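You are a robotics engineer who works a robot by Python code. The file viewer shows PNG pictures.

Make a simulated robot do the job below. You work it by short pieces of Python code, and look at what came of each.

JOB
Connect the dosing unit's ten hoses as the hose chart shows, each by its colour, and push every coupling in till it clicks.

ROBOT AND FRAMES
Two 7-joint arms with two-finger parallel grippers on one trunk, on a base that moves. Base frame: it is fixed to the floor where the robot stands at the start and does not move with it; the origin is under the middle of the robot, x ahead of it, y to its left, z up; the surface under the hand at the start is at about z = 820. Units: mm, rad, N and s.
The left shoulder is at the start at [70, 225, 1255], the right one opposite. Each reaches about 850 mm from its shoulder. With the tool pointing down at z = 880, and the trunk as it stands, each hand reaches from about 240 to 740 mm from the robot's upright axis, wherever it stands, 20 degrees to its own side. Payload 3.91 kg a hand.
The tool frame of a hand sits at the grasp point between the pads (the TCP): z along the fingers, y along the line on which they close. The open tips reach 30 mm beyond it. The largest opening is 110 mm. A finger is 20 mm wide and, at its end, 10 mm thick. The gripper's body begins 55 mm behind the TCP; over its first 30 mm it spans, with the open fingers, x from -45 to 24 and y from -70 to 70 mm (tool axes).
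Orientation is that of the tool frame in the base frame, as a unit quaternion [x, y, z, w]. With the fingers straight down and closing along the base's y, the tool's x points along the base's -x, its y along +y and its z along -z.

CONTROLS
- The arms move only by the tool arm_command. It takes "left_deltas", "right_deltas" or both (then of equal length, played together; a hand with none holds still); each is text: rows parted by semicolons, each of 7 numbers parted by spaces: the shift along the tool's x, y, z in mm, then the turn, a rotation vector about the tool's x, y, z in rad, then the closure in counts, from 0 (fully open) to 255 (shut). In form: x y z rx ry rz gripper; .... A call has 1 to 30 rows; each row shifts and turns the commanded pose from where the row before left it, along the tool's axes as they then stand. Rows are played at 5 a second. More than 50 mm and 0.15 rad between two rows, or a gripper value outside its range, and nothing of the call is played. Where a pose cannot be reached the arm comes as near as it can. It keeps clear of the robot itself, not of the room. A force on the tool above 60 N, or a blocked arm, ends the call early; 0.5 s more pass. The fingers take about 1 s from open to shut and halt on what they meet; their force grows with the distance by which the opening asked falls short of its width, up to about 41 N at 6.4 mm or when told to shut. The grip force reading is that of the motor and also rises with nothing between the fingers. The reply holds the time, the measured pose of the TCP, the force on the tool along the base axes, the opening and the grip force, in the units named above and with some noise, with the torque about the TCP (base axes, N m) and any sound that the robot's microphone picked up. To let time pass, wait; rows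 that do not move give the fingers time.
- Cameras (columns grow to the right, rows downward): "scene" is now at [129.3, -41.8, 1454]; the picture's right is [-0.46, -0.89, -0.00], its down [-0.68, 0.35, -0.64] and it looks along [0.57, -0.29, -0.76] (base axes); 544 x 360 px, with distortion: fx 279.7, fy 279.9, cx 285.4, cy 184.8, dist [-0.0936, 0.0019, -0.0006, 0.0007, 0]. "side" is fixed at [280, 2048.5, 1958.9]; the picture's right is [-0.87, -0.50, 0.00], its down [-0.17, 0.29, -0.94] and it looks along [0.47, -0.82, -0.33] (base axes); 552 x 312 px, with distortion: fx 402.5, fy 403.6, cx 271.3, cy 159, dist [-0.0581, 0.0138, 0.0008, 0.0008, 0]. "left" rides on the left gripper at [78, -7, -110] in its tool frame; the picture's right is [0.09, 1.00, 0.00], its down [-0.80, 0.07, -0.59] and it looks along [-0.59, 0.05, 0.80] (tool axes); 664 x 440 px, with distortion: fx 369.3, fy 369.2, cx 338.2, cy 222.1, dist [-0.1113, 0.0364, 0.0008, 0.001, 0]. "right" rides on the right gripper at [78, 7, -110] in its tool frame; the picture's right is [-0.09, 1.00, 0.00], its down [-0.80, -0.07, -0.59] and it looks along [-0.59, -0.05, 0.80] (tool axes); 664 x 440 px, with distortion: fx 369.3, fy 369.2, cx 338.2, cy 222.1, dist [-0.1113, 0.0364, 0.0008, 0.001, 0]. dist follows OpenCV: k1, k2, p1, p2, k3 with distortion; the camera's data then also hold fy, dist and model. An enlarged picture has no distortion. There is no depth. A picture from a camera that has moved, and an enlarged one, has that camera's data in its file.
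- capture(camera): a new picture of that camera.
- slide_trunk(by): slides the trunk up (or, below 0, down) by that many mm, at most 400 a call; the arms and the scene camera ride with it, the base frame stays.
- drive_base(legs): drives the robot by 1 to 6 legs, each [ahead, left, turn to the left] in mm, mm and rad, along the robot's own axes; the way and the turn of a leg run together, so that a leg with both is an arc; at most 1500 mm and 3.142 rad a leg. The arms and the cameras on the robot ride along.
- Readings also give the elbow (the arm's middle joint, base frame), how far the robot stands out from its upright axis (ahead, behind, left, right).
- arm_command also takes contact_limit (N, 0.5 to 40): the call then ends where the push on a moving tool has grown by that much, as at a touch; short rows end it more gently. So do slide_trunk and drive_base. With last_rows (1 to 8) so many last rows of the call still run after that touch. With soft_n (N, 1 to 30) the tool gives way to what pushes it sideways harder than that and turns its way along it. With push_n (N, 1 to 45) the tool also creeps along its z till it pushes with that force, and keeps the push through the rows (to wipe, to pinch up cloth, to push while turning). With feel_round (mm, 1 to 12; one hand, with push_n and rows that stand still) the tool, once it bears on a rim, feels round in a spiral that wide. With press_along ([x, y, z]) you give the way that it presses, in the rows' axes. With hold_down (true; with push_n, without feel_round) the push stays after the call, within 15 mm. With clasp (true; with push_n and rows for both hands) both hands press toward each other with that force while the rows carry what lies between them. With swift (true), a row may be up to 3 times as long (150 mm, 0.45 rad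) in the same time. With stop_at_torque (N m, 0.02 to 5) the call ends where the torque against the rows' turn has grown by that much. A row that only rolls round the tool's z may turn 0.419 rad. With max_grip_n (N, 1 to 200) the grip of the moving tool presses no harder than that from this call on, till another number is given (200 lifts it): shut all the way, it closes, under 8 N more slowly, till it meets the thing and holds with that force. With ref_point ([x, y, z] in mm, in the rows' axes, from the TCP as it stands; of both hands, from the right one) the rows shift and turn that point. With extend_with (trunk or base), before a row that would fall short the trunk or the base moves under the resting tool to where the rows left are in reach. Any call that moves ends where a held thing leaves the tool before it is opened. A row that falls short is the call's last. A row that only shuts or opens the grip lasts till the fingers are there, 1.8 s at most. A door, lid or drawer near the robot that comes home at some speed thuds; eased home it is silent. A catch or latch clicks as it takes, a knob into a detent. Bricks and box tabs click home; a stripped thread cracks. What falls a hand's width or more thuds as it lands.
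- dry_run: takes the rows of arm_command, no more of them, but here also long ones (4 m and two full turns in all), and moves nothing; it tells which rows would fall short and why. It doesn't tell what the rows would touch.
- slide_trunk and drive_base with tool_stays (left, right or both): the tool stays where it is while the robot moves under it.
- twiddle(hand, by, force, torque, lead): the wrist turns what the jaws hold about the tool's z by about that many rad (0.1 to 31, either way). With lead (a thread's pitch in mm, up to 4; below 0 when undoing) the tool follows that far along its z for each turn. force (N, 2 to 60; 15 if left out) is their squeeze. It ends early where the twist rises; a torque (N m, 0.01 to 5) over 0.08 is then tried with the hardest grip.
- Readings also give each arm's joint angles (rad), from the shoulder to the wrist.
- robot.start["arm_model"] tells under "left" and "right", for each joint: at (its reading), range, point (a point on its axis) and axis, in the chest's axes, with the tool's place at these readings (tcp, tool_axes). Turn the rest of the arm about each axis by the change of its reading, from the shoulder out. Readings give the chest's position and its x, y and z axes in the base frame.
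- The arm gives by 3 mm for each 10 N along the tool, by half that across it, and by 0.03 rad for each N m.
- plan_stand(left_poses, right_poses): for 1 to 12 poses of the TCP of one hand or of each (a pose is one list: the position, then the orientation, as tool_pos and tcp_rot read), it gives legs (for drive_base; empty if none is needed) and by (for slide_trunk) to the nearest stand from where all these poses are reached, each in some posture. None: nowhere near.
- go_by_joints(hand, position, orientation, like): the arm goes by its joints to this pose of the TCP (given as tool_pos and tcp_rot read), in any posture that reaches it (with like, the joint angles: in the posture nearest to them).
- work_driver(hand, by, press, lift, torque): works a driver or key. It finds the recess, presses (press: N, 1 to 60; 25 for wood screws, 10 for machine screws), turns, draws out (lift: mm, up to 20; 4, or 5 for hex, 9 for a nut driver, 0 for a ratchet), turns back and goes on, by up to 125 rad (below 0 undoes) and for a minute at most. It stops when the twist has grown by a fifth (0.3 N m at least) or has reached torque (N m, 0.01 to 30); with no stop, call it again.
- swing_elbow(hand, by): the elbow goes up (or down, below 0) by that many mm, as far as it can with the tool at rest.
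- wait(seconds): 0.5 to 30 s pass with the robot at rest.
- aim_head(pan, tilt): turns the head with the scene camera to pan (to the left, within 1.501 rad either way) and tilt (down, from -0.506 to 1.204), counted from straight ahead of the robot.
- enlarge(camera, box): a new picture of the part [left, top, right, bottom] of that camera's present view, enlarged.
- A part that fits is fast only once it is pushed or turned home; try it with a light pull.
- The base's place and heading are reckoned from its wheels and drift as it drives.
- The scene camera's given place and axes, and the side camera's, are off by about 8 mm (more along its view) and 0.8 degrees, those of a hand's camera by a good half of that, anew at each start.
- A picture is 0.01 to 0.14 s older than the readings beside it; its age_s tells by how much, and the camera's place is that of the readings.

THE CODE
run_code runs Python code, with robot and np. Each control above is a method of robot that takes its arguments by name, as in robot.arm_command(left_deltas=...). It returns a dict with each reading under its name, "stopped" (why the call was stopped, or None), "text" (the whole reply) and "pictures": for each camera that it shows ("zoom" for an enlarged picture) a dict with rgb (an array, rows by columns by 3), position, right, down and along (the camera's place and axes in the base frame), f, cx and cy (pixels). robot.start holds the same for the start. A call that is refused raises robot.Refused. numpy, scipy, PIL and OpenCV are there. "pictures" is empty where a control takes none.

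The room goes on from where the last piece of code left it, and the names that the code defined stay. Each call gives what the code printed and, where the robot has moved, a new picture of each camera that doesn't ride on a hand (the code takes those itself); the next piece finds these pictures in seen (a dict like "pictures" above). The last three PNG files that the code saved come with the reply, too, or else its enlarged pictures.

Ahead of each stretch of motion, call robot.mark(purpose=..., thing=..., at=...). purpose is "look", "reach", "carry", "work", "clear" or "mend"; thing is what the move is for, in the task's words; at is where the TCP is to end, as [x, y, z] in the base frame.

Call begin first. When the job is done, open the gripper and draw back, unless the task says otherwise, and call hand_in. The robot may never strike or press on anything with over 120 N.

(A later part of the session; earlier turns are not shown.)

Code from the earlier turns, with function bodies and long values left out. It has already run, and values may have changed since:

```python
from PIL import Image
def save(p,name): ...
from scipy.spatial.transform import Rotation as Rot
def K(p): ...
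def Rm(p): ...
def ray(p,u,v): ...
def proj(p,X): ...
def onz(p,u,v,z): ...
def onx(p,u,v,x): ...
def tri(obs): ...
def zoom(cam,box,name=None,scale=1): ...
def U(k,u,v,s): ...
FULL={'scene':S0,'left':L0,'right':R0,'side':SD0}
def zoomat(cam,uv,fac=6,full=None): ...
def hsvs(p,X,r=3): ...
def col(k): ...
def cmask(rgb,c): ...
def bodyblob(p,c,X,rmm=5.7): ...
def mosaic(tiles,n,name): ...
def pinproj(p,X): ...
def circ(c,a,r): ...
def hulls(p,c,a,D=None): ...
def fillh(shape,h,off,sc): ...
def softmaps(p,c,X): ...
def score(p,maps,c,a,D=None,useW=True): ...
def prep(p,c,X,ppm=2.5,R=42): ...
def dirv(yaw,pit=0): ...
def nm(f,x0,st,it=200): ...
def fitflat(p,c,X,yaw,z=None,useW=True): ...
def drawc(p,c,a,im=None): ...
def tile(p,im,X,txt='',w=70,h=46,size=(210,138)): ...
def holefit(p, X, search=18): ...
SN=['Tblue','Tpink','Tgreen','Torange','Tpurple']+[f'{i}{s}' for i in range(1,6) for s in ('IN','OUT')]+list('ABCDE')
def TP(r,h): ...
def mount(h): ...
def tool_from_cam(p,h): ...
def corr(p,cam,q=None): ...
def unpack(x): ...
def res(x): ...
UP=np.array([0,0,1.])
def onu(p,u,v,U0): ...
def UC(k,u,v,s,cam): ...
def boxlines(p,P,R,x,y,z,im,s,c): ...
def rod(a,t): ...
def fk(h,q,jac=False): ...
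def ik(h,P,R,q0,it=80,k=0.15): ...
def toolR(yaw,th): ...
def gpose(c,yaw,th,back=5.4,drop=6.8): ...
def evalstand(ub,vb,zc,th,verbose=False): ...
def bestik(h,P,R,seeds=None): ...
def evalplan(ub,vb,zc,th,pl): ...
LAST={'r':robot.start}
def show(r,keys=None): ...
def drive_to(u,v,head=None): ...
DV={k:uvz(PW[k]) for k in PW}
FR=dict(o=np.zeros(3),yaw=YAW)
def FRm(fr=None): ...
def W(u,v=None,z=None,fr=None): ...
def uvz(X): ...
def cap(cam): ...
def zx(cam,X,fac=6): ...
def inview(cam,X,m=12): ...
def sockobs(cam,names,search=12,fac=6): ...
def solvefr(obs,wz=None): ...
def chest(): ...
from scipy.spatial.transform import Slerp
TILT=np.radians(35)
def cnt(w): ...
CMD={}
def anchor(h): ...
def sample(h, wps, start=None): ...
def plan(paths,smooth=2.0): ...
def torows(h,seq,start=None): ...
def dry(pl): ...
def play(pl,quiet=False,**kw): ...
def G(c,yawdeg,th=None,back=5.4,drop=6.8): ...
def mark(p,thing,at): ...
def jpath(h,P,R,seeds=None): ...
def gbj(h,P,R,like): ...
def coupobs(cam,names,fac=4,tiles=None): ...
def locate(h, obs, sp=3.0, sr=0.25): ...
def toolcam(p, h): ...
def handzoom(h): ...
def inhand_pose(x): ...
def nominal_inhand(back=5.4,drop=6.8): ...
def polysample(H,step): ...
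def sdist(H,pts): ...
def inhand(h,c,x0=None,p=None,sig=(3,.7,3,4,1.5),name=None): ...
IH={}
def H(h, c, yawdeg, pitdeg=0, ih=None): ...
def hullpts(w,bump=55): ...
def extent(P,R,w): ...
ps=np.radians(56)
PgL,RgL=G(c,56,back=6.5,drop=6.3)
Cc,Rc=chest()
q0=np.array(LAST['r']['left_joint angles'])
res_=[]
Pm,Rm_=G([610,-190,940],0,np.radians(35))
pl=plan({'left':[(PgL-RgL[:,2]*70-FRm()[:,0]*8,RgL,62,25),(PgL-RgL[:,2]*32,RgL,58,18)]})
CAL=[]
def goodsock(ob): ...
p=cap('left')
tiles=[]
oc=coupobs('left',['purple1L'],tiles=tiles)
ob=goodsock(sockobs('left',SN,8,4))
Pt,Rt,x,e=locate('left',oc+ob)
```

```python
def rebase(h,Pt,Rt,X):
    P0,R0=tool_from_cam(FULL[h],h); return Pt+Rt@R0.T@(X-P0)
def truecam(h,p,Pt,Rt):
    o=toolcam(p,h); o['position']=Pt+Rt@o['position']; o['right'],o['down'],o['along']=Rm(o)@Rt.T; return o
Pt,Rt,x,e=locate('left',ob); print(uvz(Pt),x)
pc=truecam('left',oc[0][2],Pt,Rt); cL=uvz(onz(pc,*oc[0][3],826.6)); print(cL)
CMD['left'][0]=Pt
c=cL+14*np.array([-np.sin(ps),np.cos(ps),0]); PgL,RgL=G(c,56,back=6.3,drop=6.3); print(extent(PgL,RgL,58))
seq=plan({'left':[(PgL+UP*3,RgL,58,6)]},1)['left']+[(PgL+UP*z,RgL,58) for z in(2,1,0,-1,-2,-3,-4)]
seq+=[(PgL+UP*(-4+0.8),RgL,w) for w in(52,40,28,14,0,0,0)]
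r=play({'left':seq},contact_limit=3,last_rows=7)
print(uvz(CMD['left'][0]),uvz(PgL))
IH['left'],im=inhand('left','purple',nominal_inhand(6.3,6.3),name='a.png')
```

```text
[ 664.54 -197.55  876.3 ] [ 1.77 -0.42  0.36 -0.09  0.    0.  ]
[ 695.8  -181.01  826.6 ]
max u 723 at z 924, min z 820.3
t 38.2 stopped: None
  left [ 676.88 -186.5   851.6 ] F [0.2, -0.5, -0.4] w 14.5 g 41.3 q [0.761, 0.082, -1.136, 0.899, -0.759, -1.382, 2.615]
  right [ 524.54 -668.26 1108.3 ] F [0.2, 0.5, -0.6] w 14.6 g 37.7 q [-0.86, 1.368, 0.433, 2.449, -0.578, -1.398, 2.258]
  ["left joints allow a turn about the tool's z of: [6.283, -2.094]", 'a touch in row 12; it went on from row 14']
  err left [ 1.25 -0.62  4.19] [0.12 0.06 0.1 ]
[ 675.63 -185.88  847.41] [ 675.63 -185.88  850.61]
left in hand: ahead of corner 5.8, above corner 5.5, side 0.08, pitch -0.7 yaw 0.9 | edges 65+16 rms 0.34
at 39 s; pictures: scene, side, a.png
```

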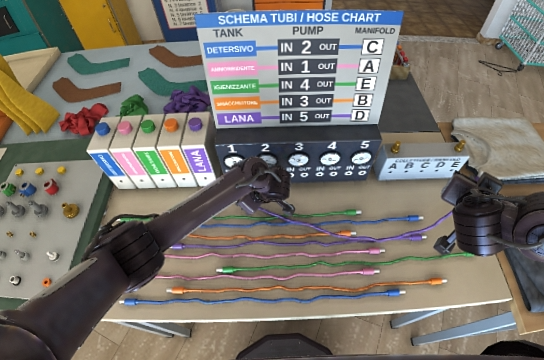

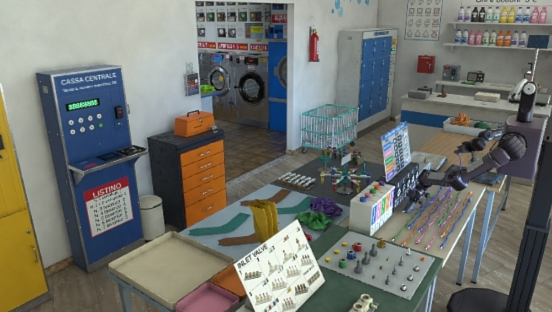

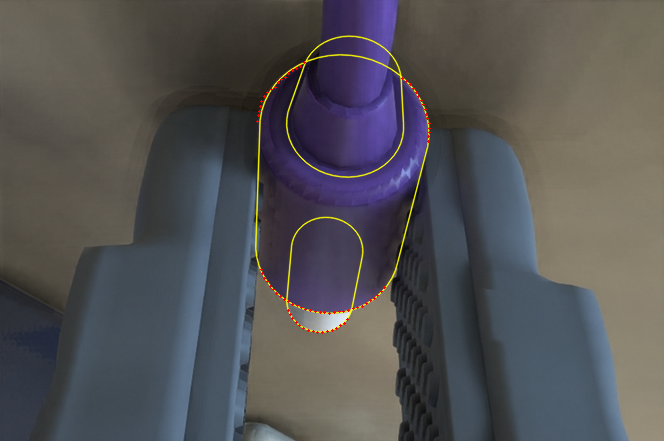

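```python
def sample(h,wps,start=None):
    P0,R0,w0=start or CMD[h]; Ps=[P0];Qs=[Rot.from_matrix(R0).as_quat()];Ws=[w0]
    for wp in wps:
        P1,R1,w1,v=wp[:4]; om=wp[4] if len(wp)>4 else 0.13
        w1=w0 if w1 is None else w1
        ang=Rot.from_matrix(R0.T@R1).magnitude()
        if v<0: n=int(np.ceil(10*max(-v,np.linalg.norm(P1-P0)/45,ang/0.14)))
        else: n=max(1,int(np.ceil(10*max(np.linalg.norm(P1-P0)/v,ang/om,abs(w1-w0)/25))))
        t=np.arange(1,n+1)/n; sl=Slerp([0,1],Rot.from_matrix([R0,R1]))(t).as_quat()
        Ps+=list(P0+np.outer(t,P1-P0));Qs+=list(sl);Ws+=list(w0+t*(w1-w0)); P0,R0,w0=P1,R1,w1
    Qs=np.array(Qs)
    for i in range(1,len(Qs)):
        if Qs[i]@Qs[i-1]<0: Qs[i]*=-1
    return np.c_[np.array(Ps),Qs,Ws]
def pre(n,gap=28,dz=0): return DV[n]-[30+gap,0,-dz]
def clear(pl):
    for h,s in pl.items():
        E=[uvz(P+hullpts(max(w,15))@R.T) for P,R,w in s]; low=[X[X[:,2]<1035] for X in E]
        print(h,'max u',[int(X[:,0].max()) if len(X) else 0 for X in low],'min z %.0f'%min(X[:,2].min() for X in E))
anchor('left'); anchor('right')
pl=plan({'left':[(*H('left',[678,-160,880],45,0),0,-2.5),(*H('left',[680,-63,1040],5,15),0,-7),(*H('left',[682,-63,1030],0,15),0,-2),(*H('left',pre('Tpurple'),0),0,-6)],
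 'right':[(*H('right',[580,-650,1040],-30,18),0,-2.5),(*H('right',[672,-510,885],-8,0),0,-7),(*H('right',pre('5IN'),0),0,-2),(*H('right',pre('5IN'),0),0,-6)]})
clear(pl); print(dry(pl))
```

```text
left max u [722, 718, 713, 706, 699, 697, 696, 695, 693, 691, 677, 677, 691, 691, 692, 693, 693, 694, 695, 695] min z 827
right max u [0, 0, 0, 589, 613, 626, 638, 650, 662, 674, 684, 690, 693, 694, 694, 694, 694, 694, 694, 694] min z 857
(20, 'every row is in reach')
at 39 s; pictures: scene, side
```

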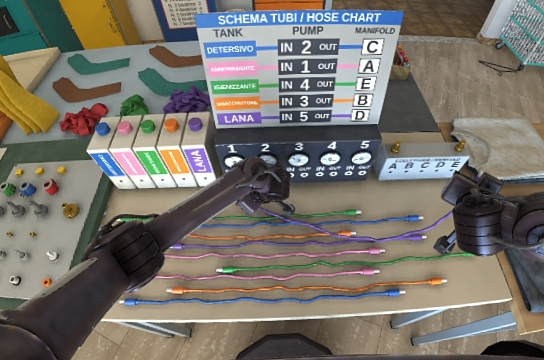

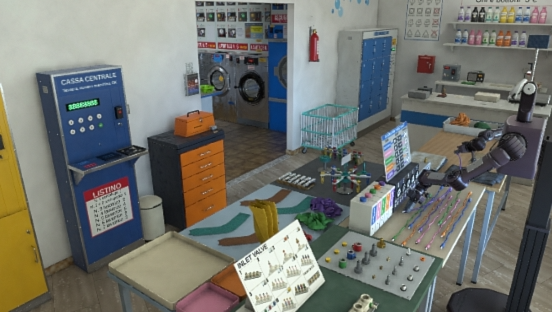

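```python
mark('carry','purple hose to LANA tank and pump 5 IN',pl['left'][-1][0])
r=play(pl)
pL=cap('left'); pR=cap('right'); Image.fromarray(np.hstack([pL['rgb'][::-1,::-1],pR['rgb'][::-1,::-1]])).save('a.png')
xl,iml=inhand('left','purple',IH['left'],sig=(1,.5,1,2,1)); xr,imr=inhand('right','purple',IH['right'],sig=(1,.5,1,2,1))
Image.fromarray(np.hstack([iml[::-1,::-1],imr[::-1,::-1]])).save('b.png')
cap('scene'); zoom('scene',[130,100,460,320],'c.png',2)
```

```text
t 43.6 stopped: None
  left [671.27 -61.22 888.1 ] F [0.1, 0.4, 0.4] w 14.5 g 41.5 q [0.908, 0.853, -1.52, 1.593, -0.45, -0.695, 1.833]
  right [ 667.99 -492.24  888.1 ] F [-0.7, -0.2, 0.9] w 14.6 g 38.1 q [0.288, 0.695, -0.695, 1.616, -0.429, -0.864, 1.25]
  ["left joints allow a turn about the tool's z of: [5.411, -3.142]", "right joints allow a turn about the tool's z of: [2.793, -5.411]"]
  err left [ 1.19  1.98 -0.29] [-0.1  -0.25 -0.16]
  err right [-1.03  1.21  0.27] [-0.01 -0.06 -0.01]
left in hand: ahead of corner 6.1, above corner 5.3, side 0.05, pitch -0.9 yaw 1.2 | edges 66+16 rms 0.21
right in hand: ahead of corner 7.2, above corner 6.2, side -0.13, pitch -1.1 yaw -0.6 | edges 67+4 rms 0.31
at 44 s; pictures: scene, side, a.png, b.png, c.png
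```

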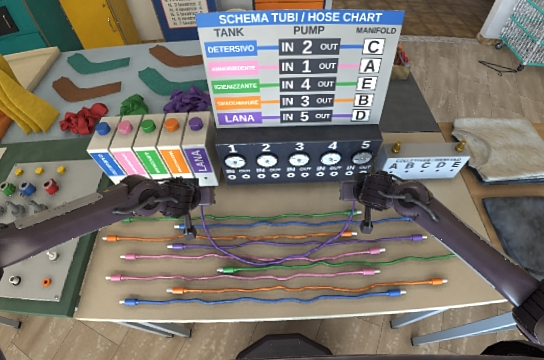

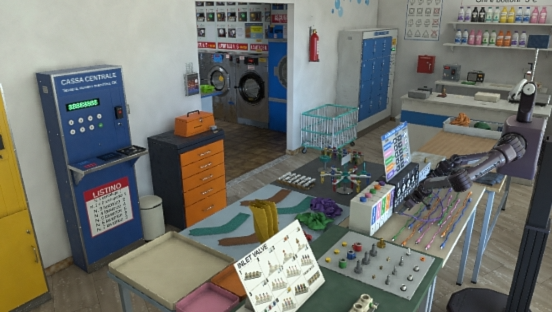

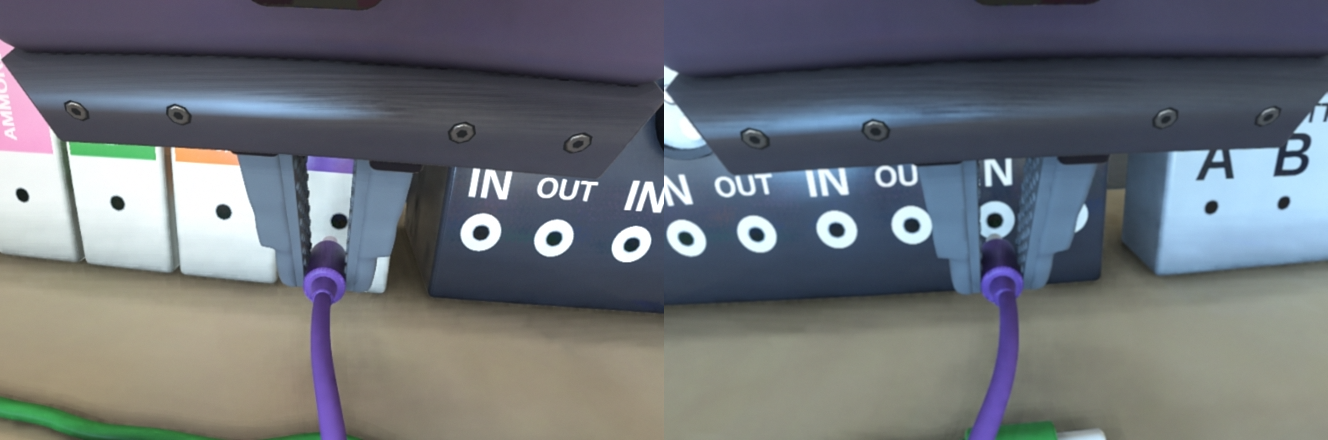

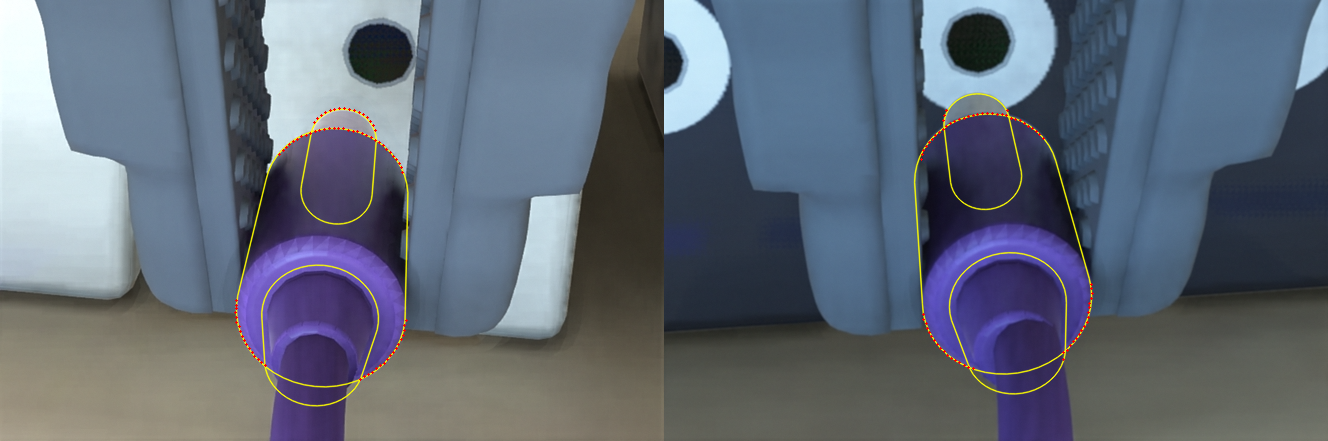

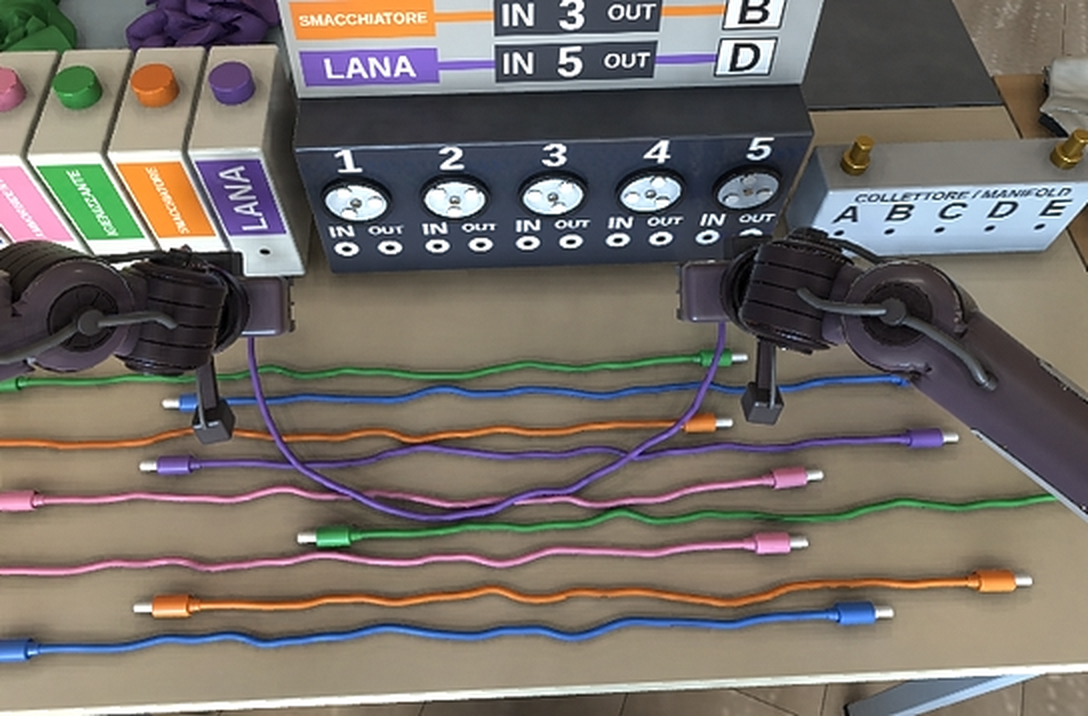

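```python
IH['left']=xl; IH['right']=xr
USED=set()
def aim(h,n,verbose=True):
    cap(h)
    names=[k for k in SN if k not in USED and abs(DV[k][1]-DV[n][1])<190]
    ob=goodsock(sockobs(h,names,7,5))
    Pt,Rt,x,e=locate(h,ob,2.,0.3)
    c,a=inhand_pose(IH[h]); tip=uvz(Pt+Rt@(c+a*30)); ax=(Rt@a)@FRm()
    if verbose: print(h,[(o[1],round(o[4])) for o in ob],'res %.2f'%np.abs(e).max(),'\n  tip-hole',tip-DV[n],'axis yaw %.1f pitch %.1f'%(np.degrees(ax[1]),np.degrees(ax[2])),'true-cmd',(Pt-CMD[h][0])@FRm(),x[3:])
    return Pt,Rt,ob
AL=aim('left','Tpurple'); AR=aim('right','5IN')
```

```text
left [('Tgreen', 67), ('Torange', 67), ('Tpurple', 81), ('1IN', 67), ('1OUT', 66), ('2IN', 66)] res 3.04 
  tip-hole [-28.52   3.11  -1.2 ] axis yaw 1.1 pitch 0.3 true-cmd [-0.88  2.62 -1.17] [ 0.19 -0.02 -0.05]
right [('3IN', 65), ('3OUT', 65), ('4IN', 65), ('4OUT', 66), ('5IN', 66), ('A', 62), ('B', 62)] res 0.43 
  tip-hole [-29.08   2.47   0.4 ] axis yaw -0.6 pitch 0.2 true-cmd [-1.36  2.52  0.3 ] [ 0.04 -0.   -0.  ]
at 44 s; pictures: 332_zoom.png, 333_zoom.png, 334_zoom.png
```

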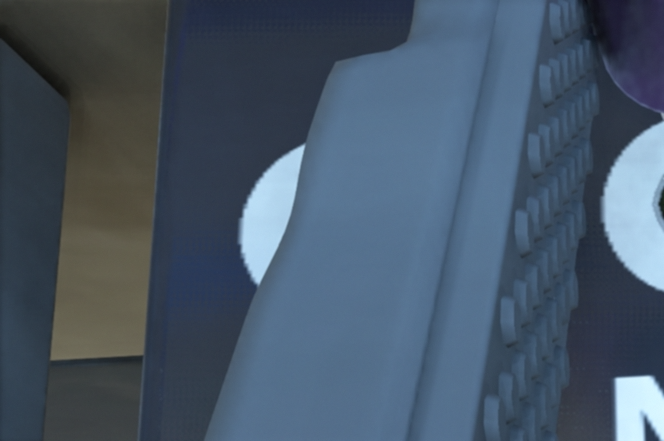

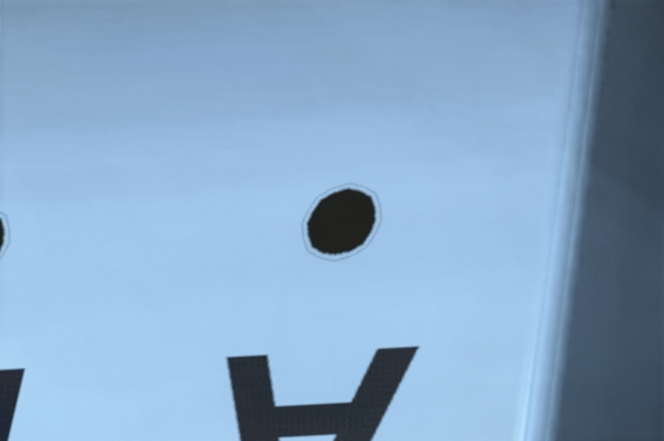

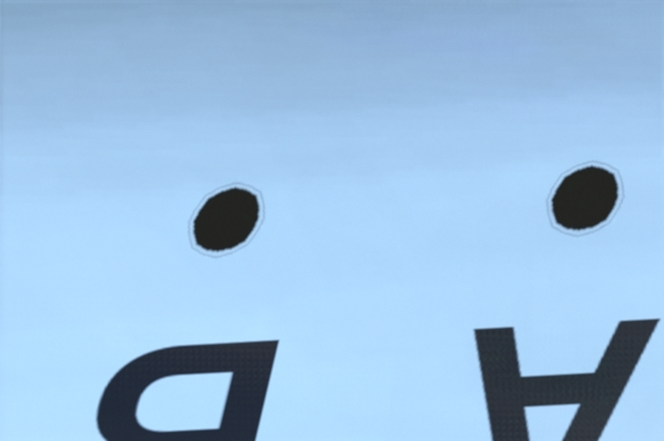

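```python
def goodsock(ob): return [o for o in ob if 56<o[4]<73 and o[5]>40]
print(LAST['r']['chest position'],LAST['r']['chest axes'])
r=robot.wait(seconds=0.5); show(r); print(r['chest position'],r['chest axes'])
AL=aim('left','Tpurple'); AR=aim('right','5IN')
```

```text
[87.6, -288.4, 1356.4] [[0.9941, -0.1084, -0.0038], [0.1084, 0.9941, -0.0001], [0.0038, -0.0004, 1.0]]
t 44.1 stopped: None
  left [671.17 -61.23 888.  ] F [-0.1, 0.2, 0.2] w 14.5 g 40.6 q [0.908, 0.853, -1.52, 1.593, -0.45, -0.695, 1.833]
  right [ 667.89 -492.25  888.  ] F [0.7, 0.3, -0.9] w 14.6 g 37.7 q [0.288, 0.695, -0.695, 1.616, -0.429, -0.864, 1.25]
[87.5, -288.4, 1356.4] [[0.9941, -0.1084, -0.0038], [0.1084, 0.9941, -0.0001], [0.0038, -0.0003, 1.0]]
left [('Tgreen', 67), ('Torange', 67), ('1IN', 67), ('1OUT', 66), ('2IN', 67)] res 0.11 
  tip-hole [-28.69   2.78  -1.26] axis yaw 1.2 pitch 0.3 true-cmd [-1.05  2.2  -1.22] [ 0.22 -0.03  0.05]
right [('3IN', 65), ('3OUT', 65), ('4IN', 65), ('4OUT', 66), ('5IN', 66), ('A', 62), ('B', 62)] res 0.43 
  tip-hole [-29.18   1.76   0.49] axis yaw -0.6 pitch 0.2 true-cmd [-1.45  1.82  0.38] [ 0.05 -0.01 -0.01]
at 44 s; pictures: scene, side, 349_zoom.png, 350_zoom.png, 351_zoom.png
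```

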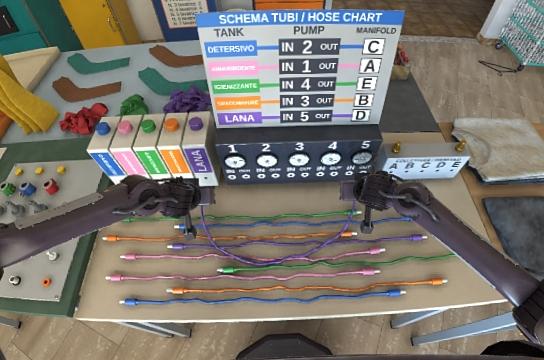

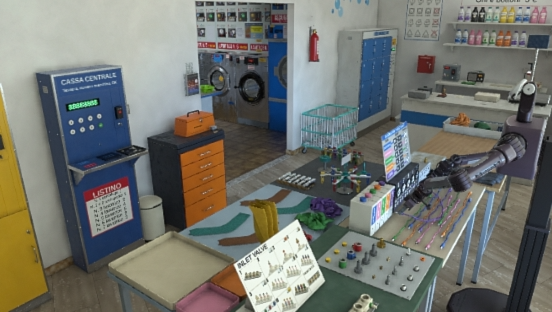

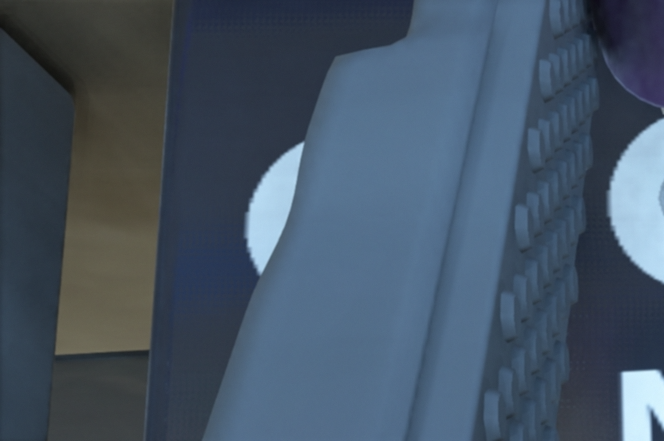

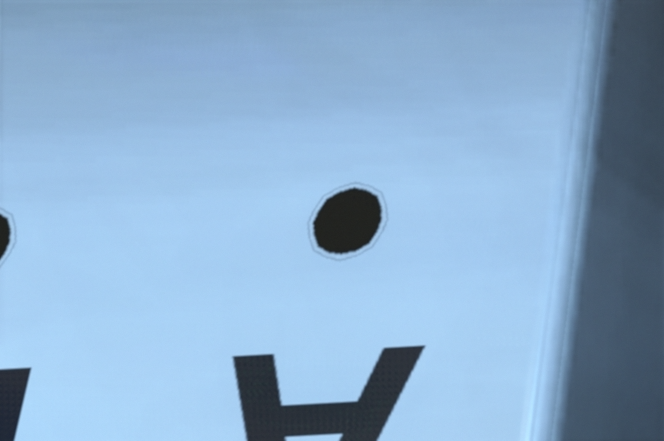

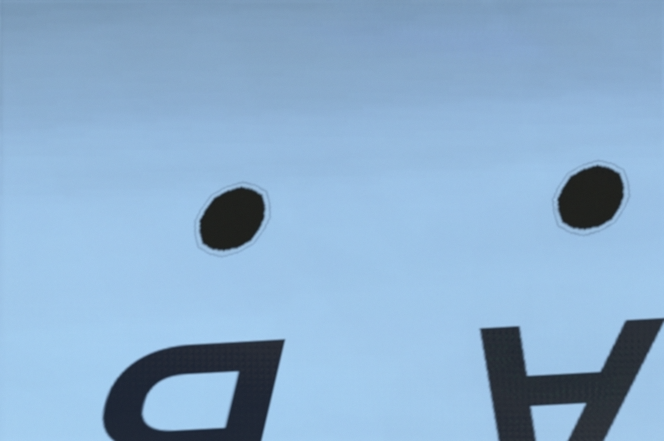

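```python
def Htip(h,n,depth,off=(0,0)):
    # tool pose with the stem's tip `depth` mm inside socket n
    x=IH[h]; cc,a=inhand_pose(x); R=toolR(FR['yaw']-0.5*np.radians(x[4]),TILT+np.radians(x[3]))
    return W(DV[n]+[depth,off[0],off[1]])-R@(cc+a*30),R
def depth(h,n,r=None):
    P,R=TP(r or LAST['r'],h); cc,a=inhand_pose(IH[h]); return uvz(P+R@(cc+a*30)+BIAS[h])-DV[n]
BIAS={}
for h,A in(('left',AL),('right',AR)):
    CMD[h][0],CMD[h][1]=A[0],A[1]; BIAS[h]=A[0]-TP(LAST['r'],h)[0]
pl=plan({'left':[(*Htip('left','Tpurple',-12),0,8),(*Htip('left','Tpurple',-3),0,4)],'right':[(*Htip('right','5IN',-12),0,8),(*Htip('right','5IN',-3),0,4)]},1)
r=play(pl); print(depth('left','Tpurple'),depth('right','5IN'))
a=handzoom('left')['rgb'][::-1,::-1]; b=handzoom('right')['rgb'][::-1,::-1]; Image.fromarray(np.hstack([a,b])).save('a.png')
AL=aim('left','Tpurple'); AR=aim('right','5IN')
```

```text
t 45.7 stopped: None
  left [697.48 -65.03 889.6 ] F [-0.5, -0.7, 0.3] w 14.5 g 40.5 q [0.929, 0.792, -1.489, 1.494, -0.499, -0.651, 1.819]
  right [ 695.12 -496.15  888.  ] F [0.1, 0.0, -0.6] w 14.6 g 37.4 q [0.353, 0.644, -0.682, 1.515, -0.463, -0.838, 1.218]
  ["left joints allow a turn about the tool's z of: [5.585, -3.316]", "right joints allow a turn about the tool's z of: [2.793, -5.585]"]
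  err left [ 2.62 -1.71  0.94] [-0.16  0.25 -0.06]
  err right [ 1.3  -2.59  0.14] [-0.06 -0.1   0.15]
[-2.61 -1.6  -0.07] [-1.98 -1.86  0.43]
left [('Tgreen', 67), ('Torange', 68), ('1IN', 68), ('1OUT', 66)] res 0.18 
  tip-hole [-2.99 -0.41 -0.19] axis yaw 0.7 pitch -0.2 true-cmd [ 0.1  -0.49 -0.04] [0.08 0.01 0.08]
right [('3OUT', 65), ('4IN', 65), ('4OUT', 65), ('A', 62)] res 0.29 
  tip-hole [-2.2  -0.18 -0.13] axis yaw -0.1 pitch 0.0 true-cmd [ 0.78 -0.42 -0.16] [0.01 0.03 0.01]
at 46 s; pictures: scene, side, a.png
```

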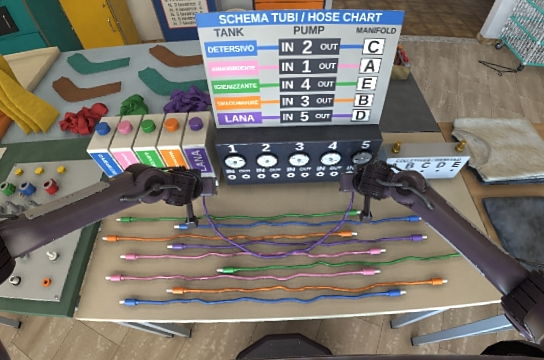

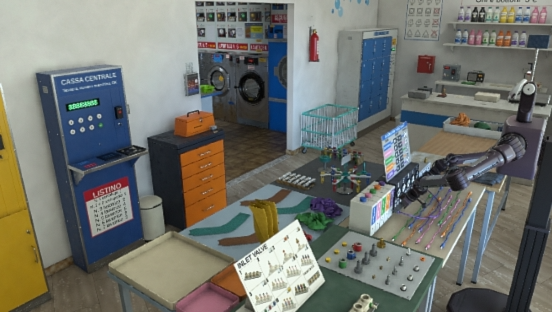

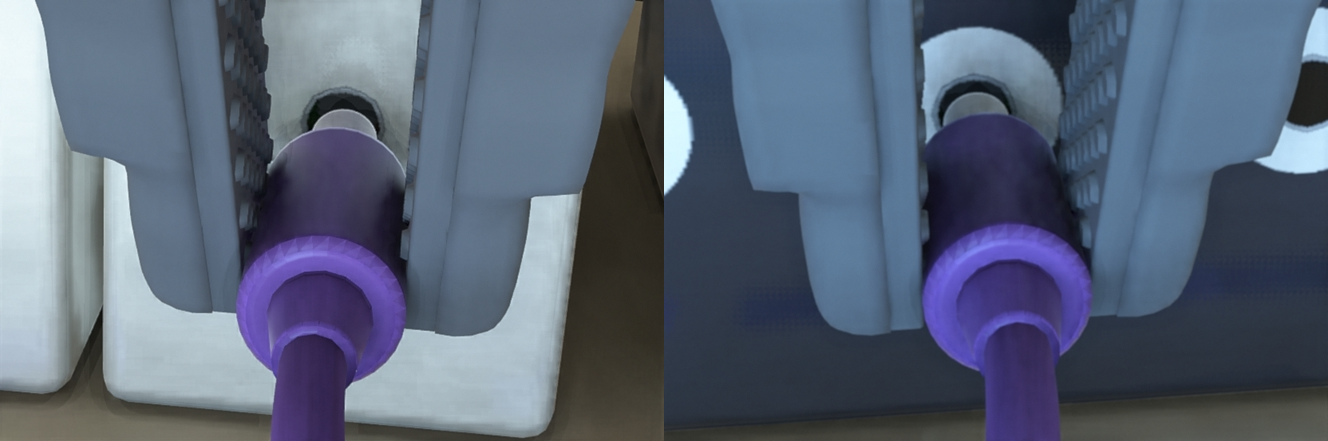

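```python
for h,A in(('left',AL),('right',AR)):
    CMD[h][0],CMD[h][1]=A[0],A[1]; BIAS[h]=A[0]-TP(LAST['r'],h)[0]
mark('work','push purple coupling into LANA tank',Htip('left','Tpurple',16)[0])
seq=[(*Htip('left','Tpurple',d),0) for d in np.arange(-1,21,2.)]
r=play({'left':seq},contact_limit=18); print(depth('left','Tpurple'),r['left_moment'])
a=handzoom('left')['rgb'][::-1,::-1]; Image.fromarray(a).save('a.png')
AL=aim('left','Tpurple')
```

```text
t 48.4 stopped: None
  left [712.9  -64.36 890.5 ] F [-11.0, 4.0, 0.3] w 14.5 g 41.1 q [0.942, 0.747, -1.471, 1.414, -0.525, -0.618, 1.799]
  right [ 693.32 -494.55  888.4 ] F [-0.3, -0.7, -1.0] w 14.6 g 37.5 q [0.354, 0.641, -0.684, 1.511, -0.463, -0.836, 1.216]
  ["left joints allow a turn about the tool's z of: [5.585, -3.316]"]
  err left [-3.95 -1.04  1.84] [ 0.29  0.55 -0.29]
[12.27  0.06  0.41] [0.08, 0.2, 0.08]
left [('Tgreen', 68), ('Torange', 67), ('1IN', 66), ('1OUT', 66)] res 0.07 
  tip-hole [13.01  0.04 -0.57] axis yaw 0.3 pitch -0.6 true-cmd [-5.72  0.13 -0.09] [ 0.09 -0.    0.03]
at 49 s; pictures: scene, side, a.png
```

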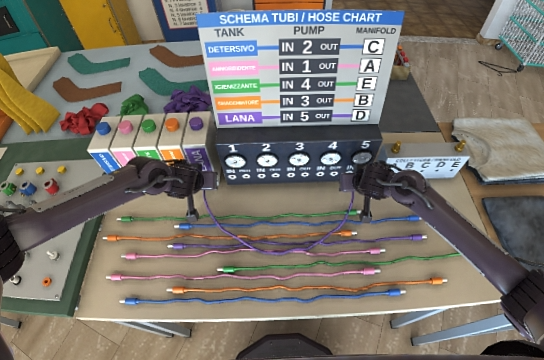

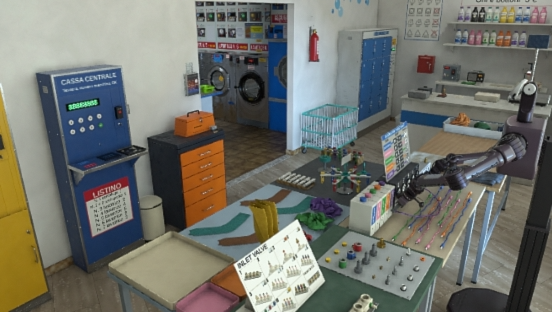

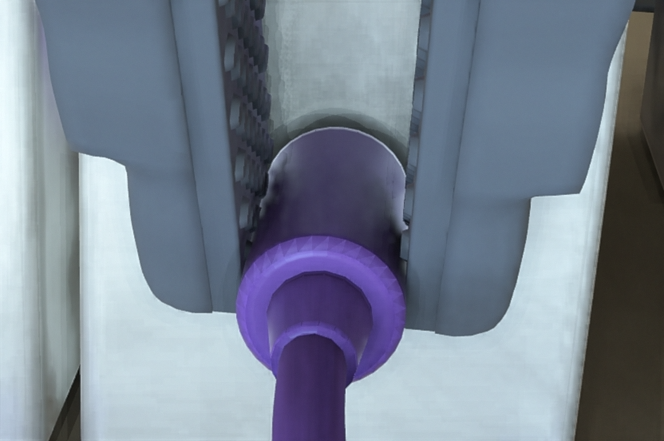

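```python
seq=[(*Htip('left','Tpurple',d),0) for d in np.arange(20.5,29,1.5)]
r=play({'left':seq},contact_limit=15); print(depth('left','Tpurple'),r['left_moment']); print(r['text'])
a=handzoom('left')['rgb'][::-1,::-1]; Image.fromarray(a).save('a.png')
AL=aim('left','Tpurple')
```

```text
t 50.0 stopped: None
  left [717.86 -64.59 890.3 ] F [-18.8, 4.2, 2.8] w 14.5 g 40.9 q [0.948, 0.728, -1.466, 1.381, -0.538, -0.606, 1.791]
  right [ 693.84 -494.69  889.6 ] F [0.0, -0.4, 0.2] w 14.6 g 37.3 q [0.358, 0.639, -0.684, 1.504, -0.463, -0.836, 1.215]
  ["left joints allow a turn about the tool's z of: [5.585, -3.316]", 'heard: snap']
  err left [-7.99 -1.27  1.64] [ 0.42  0.79 -0.25]
[17.11 -0.1   0.01] [0.07, 0.26, 0.08]
time_s: 50.0
left_tool_pos: [706.3, -144.5, 890.3]
left_tcp_rot: [0.063, 0.956, -0.016, 0.286]
left_contact_force: [-18.8, 4.2, 2.8]
left_moment: [0.07, 0.26, 0.08]
left_width: 14.5
left_grip_force: 40.9
left_joint angles: [0.948, 0.728, -1.466, 1.381, -0.538, -0.606, 1.791]
left_elbow: [391.6, 92.5, 1220.8]
right_tool_pos: [633.1, -569.0, 889.6]
right_tcp_rot: [0.051, 0.955, -0.016, 0.293]
right_contact_force: [0.0, -0.4, 0.2]
right_moment: [0.01, -0.02, -0.05]
right_width: 14.6
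right_grip_force: 37.3
right_joint angles: [0.358, 0.639, -0.684, 1.504, -0.463, -0.836, 1.215]
right_elbow: [212.3, -694.8, 1128.2]
left joints allow a turn about the tool's z of: [5.585, -3.316]
trunk travel left (down, up): [-853.0, 87.0]
robot x, y, heading: [85.4, -287.9, -0.108]
stands out: [629.0, 265.0, 480.0, 474.0]
chest position: [83.9, -287.2, 1357.3]
chest axes: [[0.9942, -0.108, -0.0003], [0.108, 0.9942, -0.0003], [0.0004, 0.0002, 1.0]]
head pan, tilt: [-0.042, 0.977]
heard: snap
left [('Tgreen', 67), ('Torange', 67), ('1IN', 66), ('1OUT', 66)] res 0.07 
  tip-hole [17.61  0.04 -0.68] axis yaw 0.2 pitch -0.9 true-cmd [-10.     0.16  -0.  ] [0.02 0.01 0.07]
at 50 s; pictures: scene, side, a.png
```

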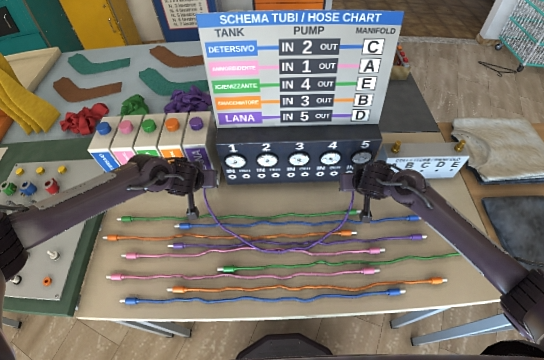

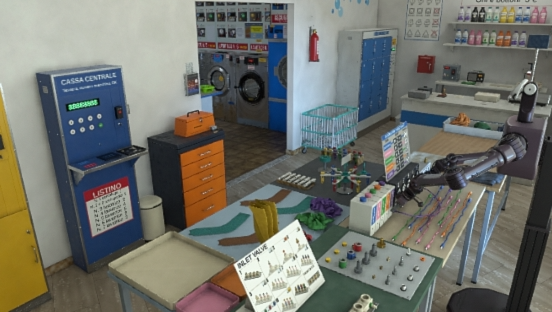

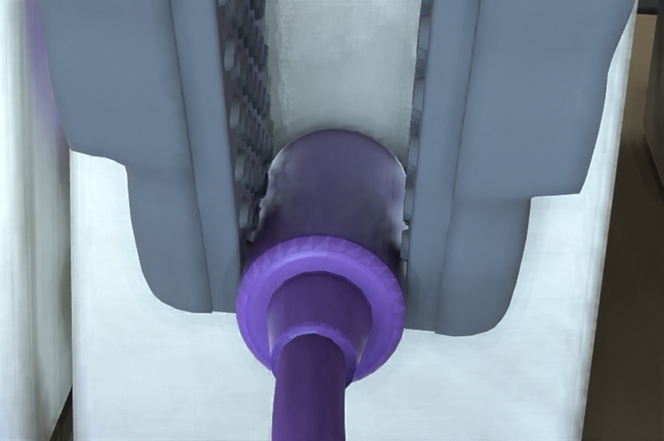

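```python
mark('work','check purple coupling with a light pull',Htip('left','Tpurple',16)[0])
seq=[(*Htip('left','Tpurple',d),0) for d in (23,18,15,13,13)]
r=play({'left':seq}); print(depth('left','Tpurple'))
AL=aim('left','Tpurple'); AR=aim('right','5IN')
```

```text
t 51.1 stopped: None
  left [717.37 -64.65 889.8 ] F [7.1, 0.1, -4.9] w 14.5 g 41.0 q [0.932, 0.754, -1.466, 1.426, -0.501, -0.628, 1.787]
  right [ 696.11 -495.13  887.2 ] F [0.1, 0.9, -0.5] w 14.6 g 37.5 q [0.351, 0.646, -0.682, 1.52, -0.461, -0.84, 1.218]
  ["left joints allow a turn about the tool's z of: [5.585, -3.316]"]
  err left [ 6.51 -1.33  1.14] [ 0.07 -0.13 -0.1 ]
[17.04 -0.14  0.26]
left [('Tgreen', 67), ('Torange', 67), ('1IN', 66), ('1OUT', 65)] res 0.03 
  tip-hole [17.61  0.08 -0.47] axis yaw 0.5 pitch 0.2 true-cmd [ 4.5   0.06 -0.66] [-0.02  0.02  0.02]
right [('3OUT', 64), ('4IN', 65), ('4OUT', 65), ('A', 62)] res 0.28 
  tip-hole [-0.94 -0.02 -0.7 ] axis yaw -0.1 pitch 0.0 true-cmd [ 1.27  0.22 -0.57] [0.11 0.02 0.1 ]
at 51 s; pictures: scene, side, 403_zoom.png, 404_zoom.png, 405_zoom.png
```

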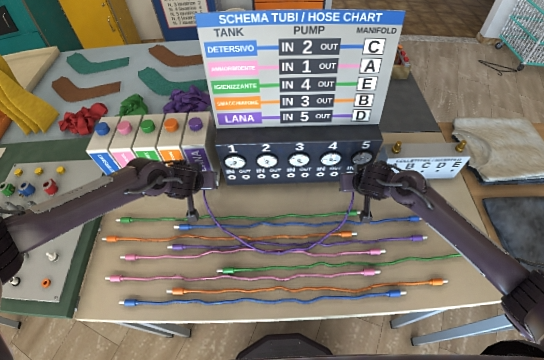

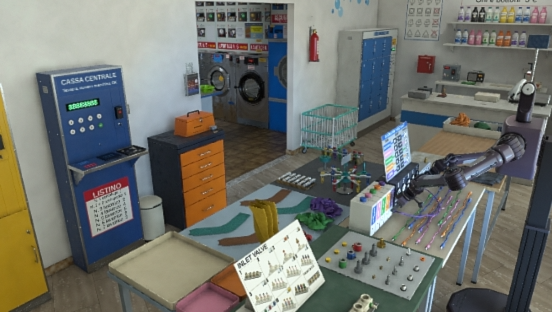

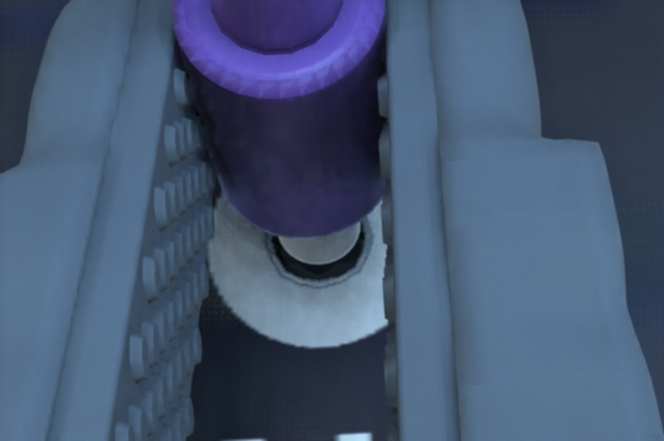

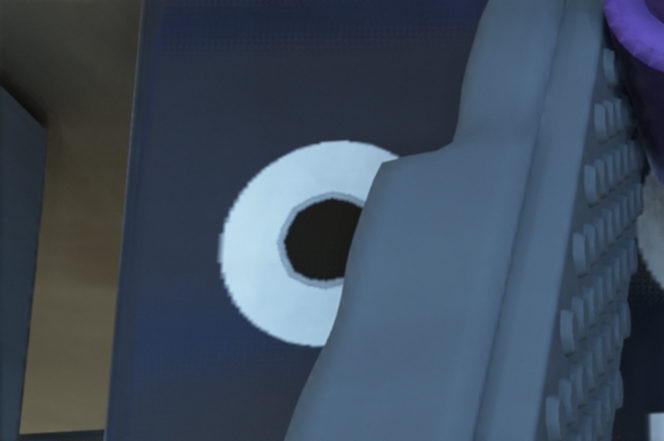

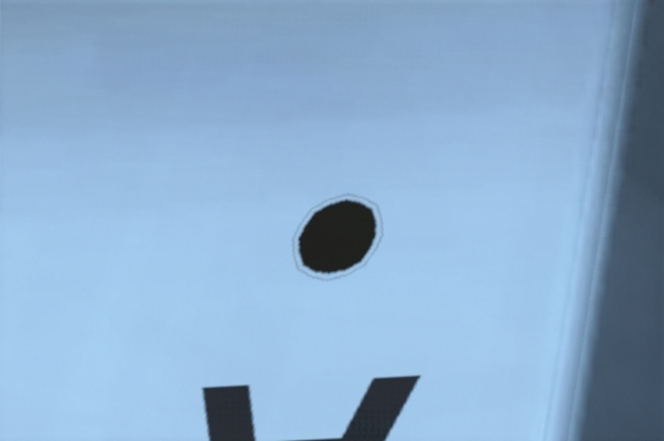

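```python
USED.add('Tpurple')
ds=[-2,-1,1,4,7,10,13,16,19,22,24,26,28]
sr=[(*Htip('right','5IN',d),0) for d in ds]
sl=[(*Htip('left','Tpurple',17.3),w) for w in [0,20,24]+[24]*(len(ds)-3)]
mark('work','push purple coupling into pump 5 IN',Htip('right','5IN',16)[0])
r=play({'left':sl,'right':sr},contact_limit=28); print(depth('right','5IN'))
AR=aim('right','5IN')
a=handzoom('left')['rgb'][::-1,::-1]; b=handzoom('right')['rgb'][::-1,::-1]; Image.fromarray(np.hstack([a,b])).save('a.png')
```

```text
t 55.3 stopped: None
  left [717.1  -64.08 889.3 ] F [0.8, 0.0, 0.5] w 24.2 g 0.1 q [0.955, 0.735, -1.492, 1.388, -0.504, -0.602, 1.798]
  right [ 715.18 -494.64  888.1 ] F [-26.3, 0.8, 6.8] w 14.6 g 37.9 q [0.426, 0.576, -0.681, 1.398, -0.496, -0.841, 1.187]
  ["left joints allow a turn about the tool's z of: [5.585, -3.316]", "right joints allow a turn about the tool's z of: [2.793, -5.585]", 'heard: snap']
  err left [ 1.94 -0.75  0.64] [ 0.1  -0.13 -0.21]
  err right [-9.64 -1.07  0.24] [-0.55  0.98 -0.03]
[17.44  0.78 -0.78]
right [('3OUT', 65), ('4IN', 64), ('4OUT', 64), ('5OUT', 65), ('A', 62)] res 0.23 
  tip-hole [17.23 -0.25 -0.78] axis yaw -0.4 pitch -0.9 true-cmd [-10.38   0.05  -0.08] [ 0.1  -0.    0.05]
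at 55 s; pictures: scene, side, a.png
```

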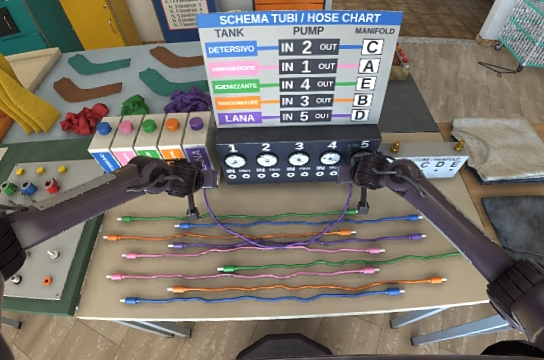

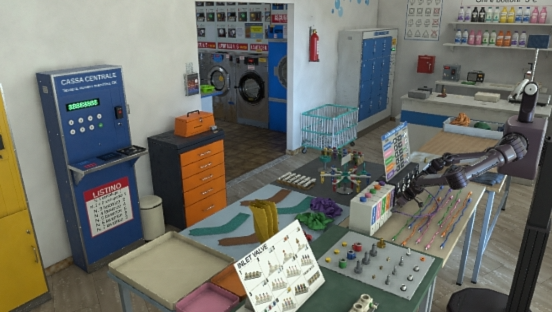

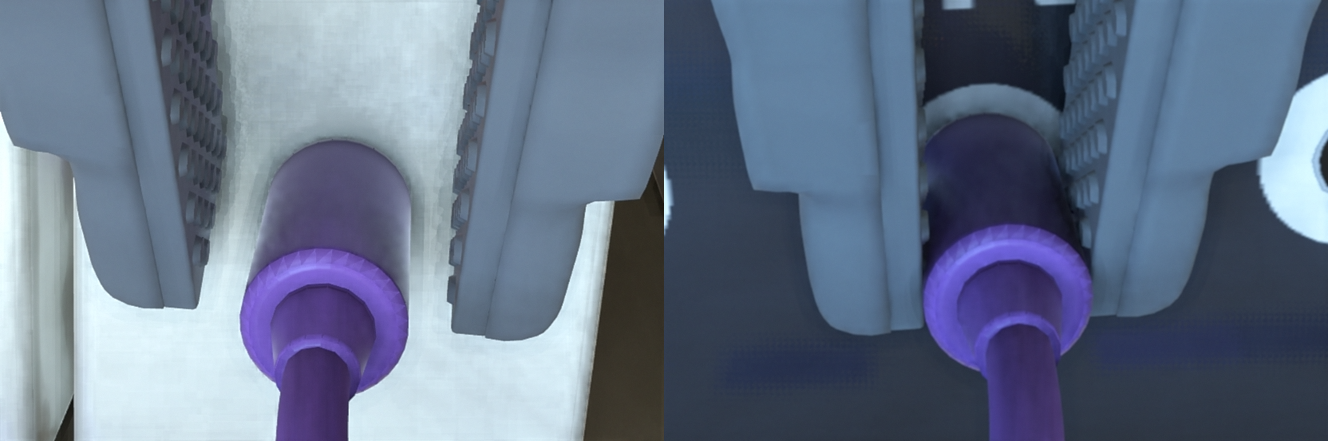

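```python
USED.add('5IN')
sr=[(*Htip('right','5IN',d),0) for d in (23,18,15,13.5,13.5)]
P,R,w=CMD['left']; sl=[(P-R[:,2]*d,R,24) for d in (3,10,20,28,32)]
mark('work','check purple coupling with a light pull',Htip('right','5IN',16)[0])
r=play({'left':sl,'right':sr}); print(depth('right','5IN'))
cap('scene'); zoom('scene',[290,170,400,243],'a.png',2); zoom('scene',[100,170,250,269],'b.png',2)
pL=cap('left'); pR=cap('right'); Image.fromarray(np.hstack([pL['rgb'][::-1,::-1],pR['rgb'][::-1,::-1]])).save('c.png')
```

```text
t 57.4 stopped: None
  left [699.31 -65.23 917.6 ] F [0.7, 0.3, -0.2] w 24.2 g 0.1 q [0.955, 0.829, -1.454, 1.567, -0.574, -0.672, 1.855]
  right [ 714.39 -496.54  887.7 ] F [8.3, -1.5, -4.5] w 14.6 g 37.6 q [0.394, 0.602, -0.682, 1.447, -0.459, -0.838, 1.19]
  ["left joints allow a turn about the tool's z of: [5.585, -3.316]", "right joints allow a turn about the tool's z of: [2.793, -5.585]"]
  err left [ 2.11 -2.09  2.45] [-0.03 -0.02 -0.13]
  err right [ 4.07 -2.98 -0.16] [-0.29 -0.23 -0.29]
[17.16 -1.16 -0.25]
at 57 s; pictures: scene, side, a.png, b.png, c.png
```

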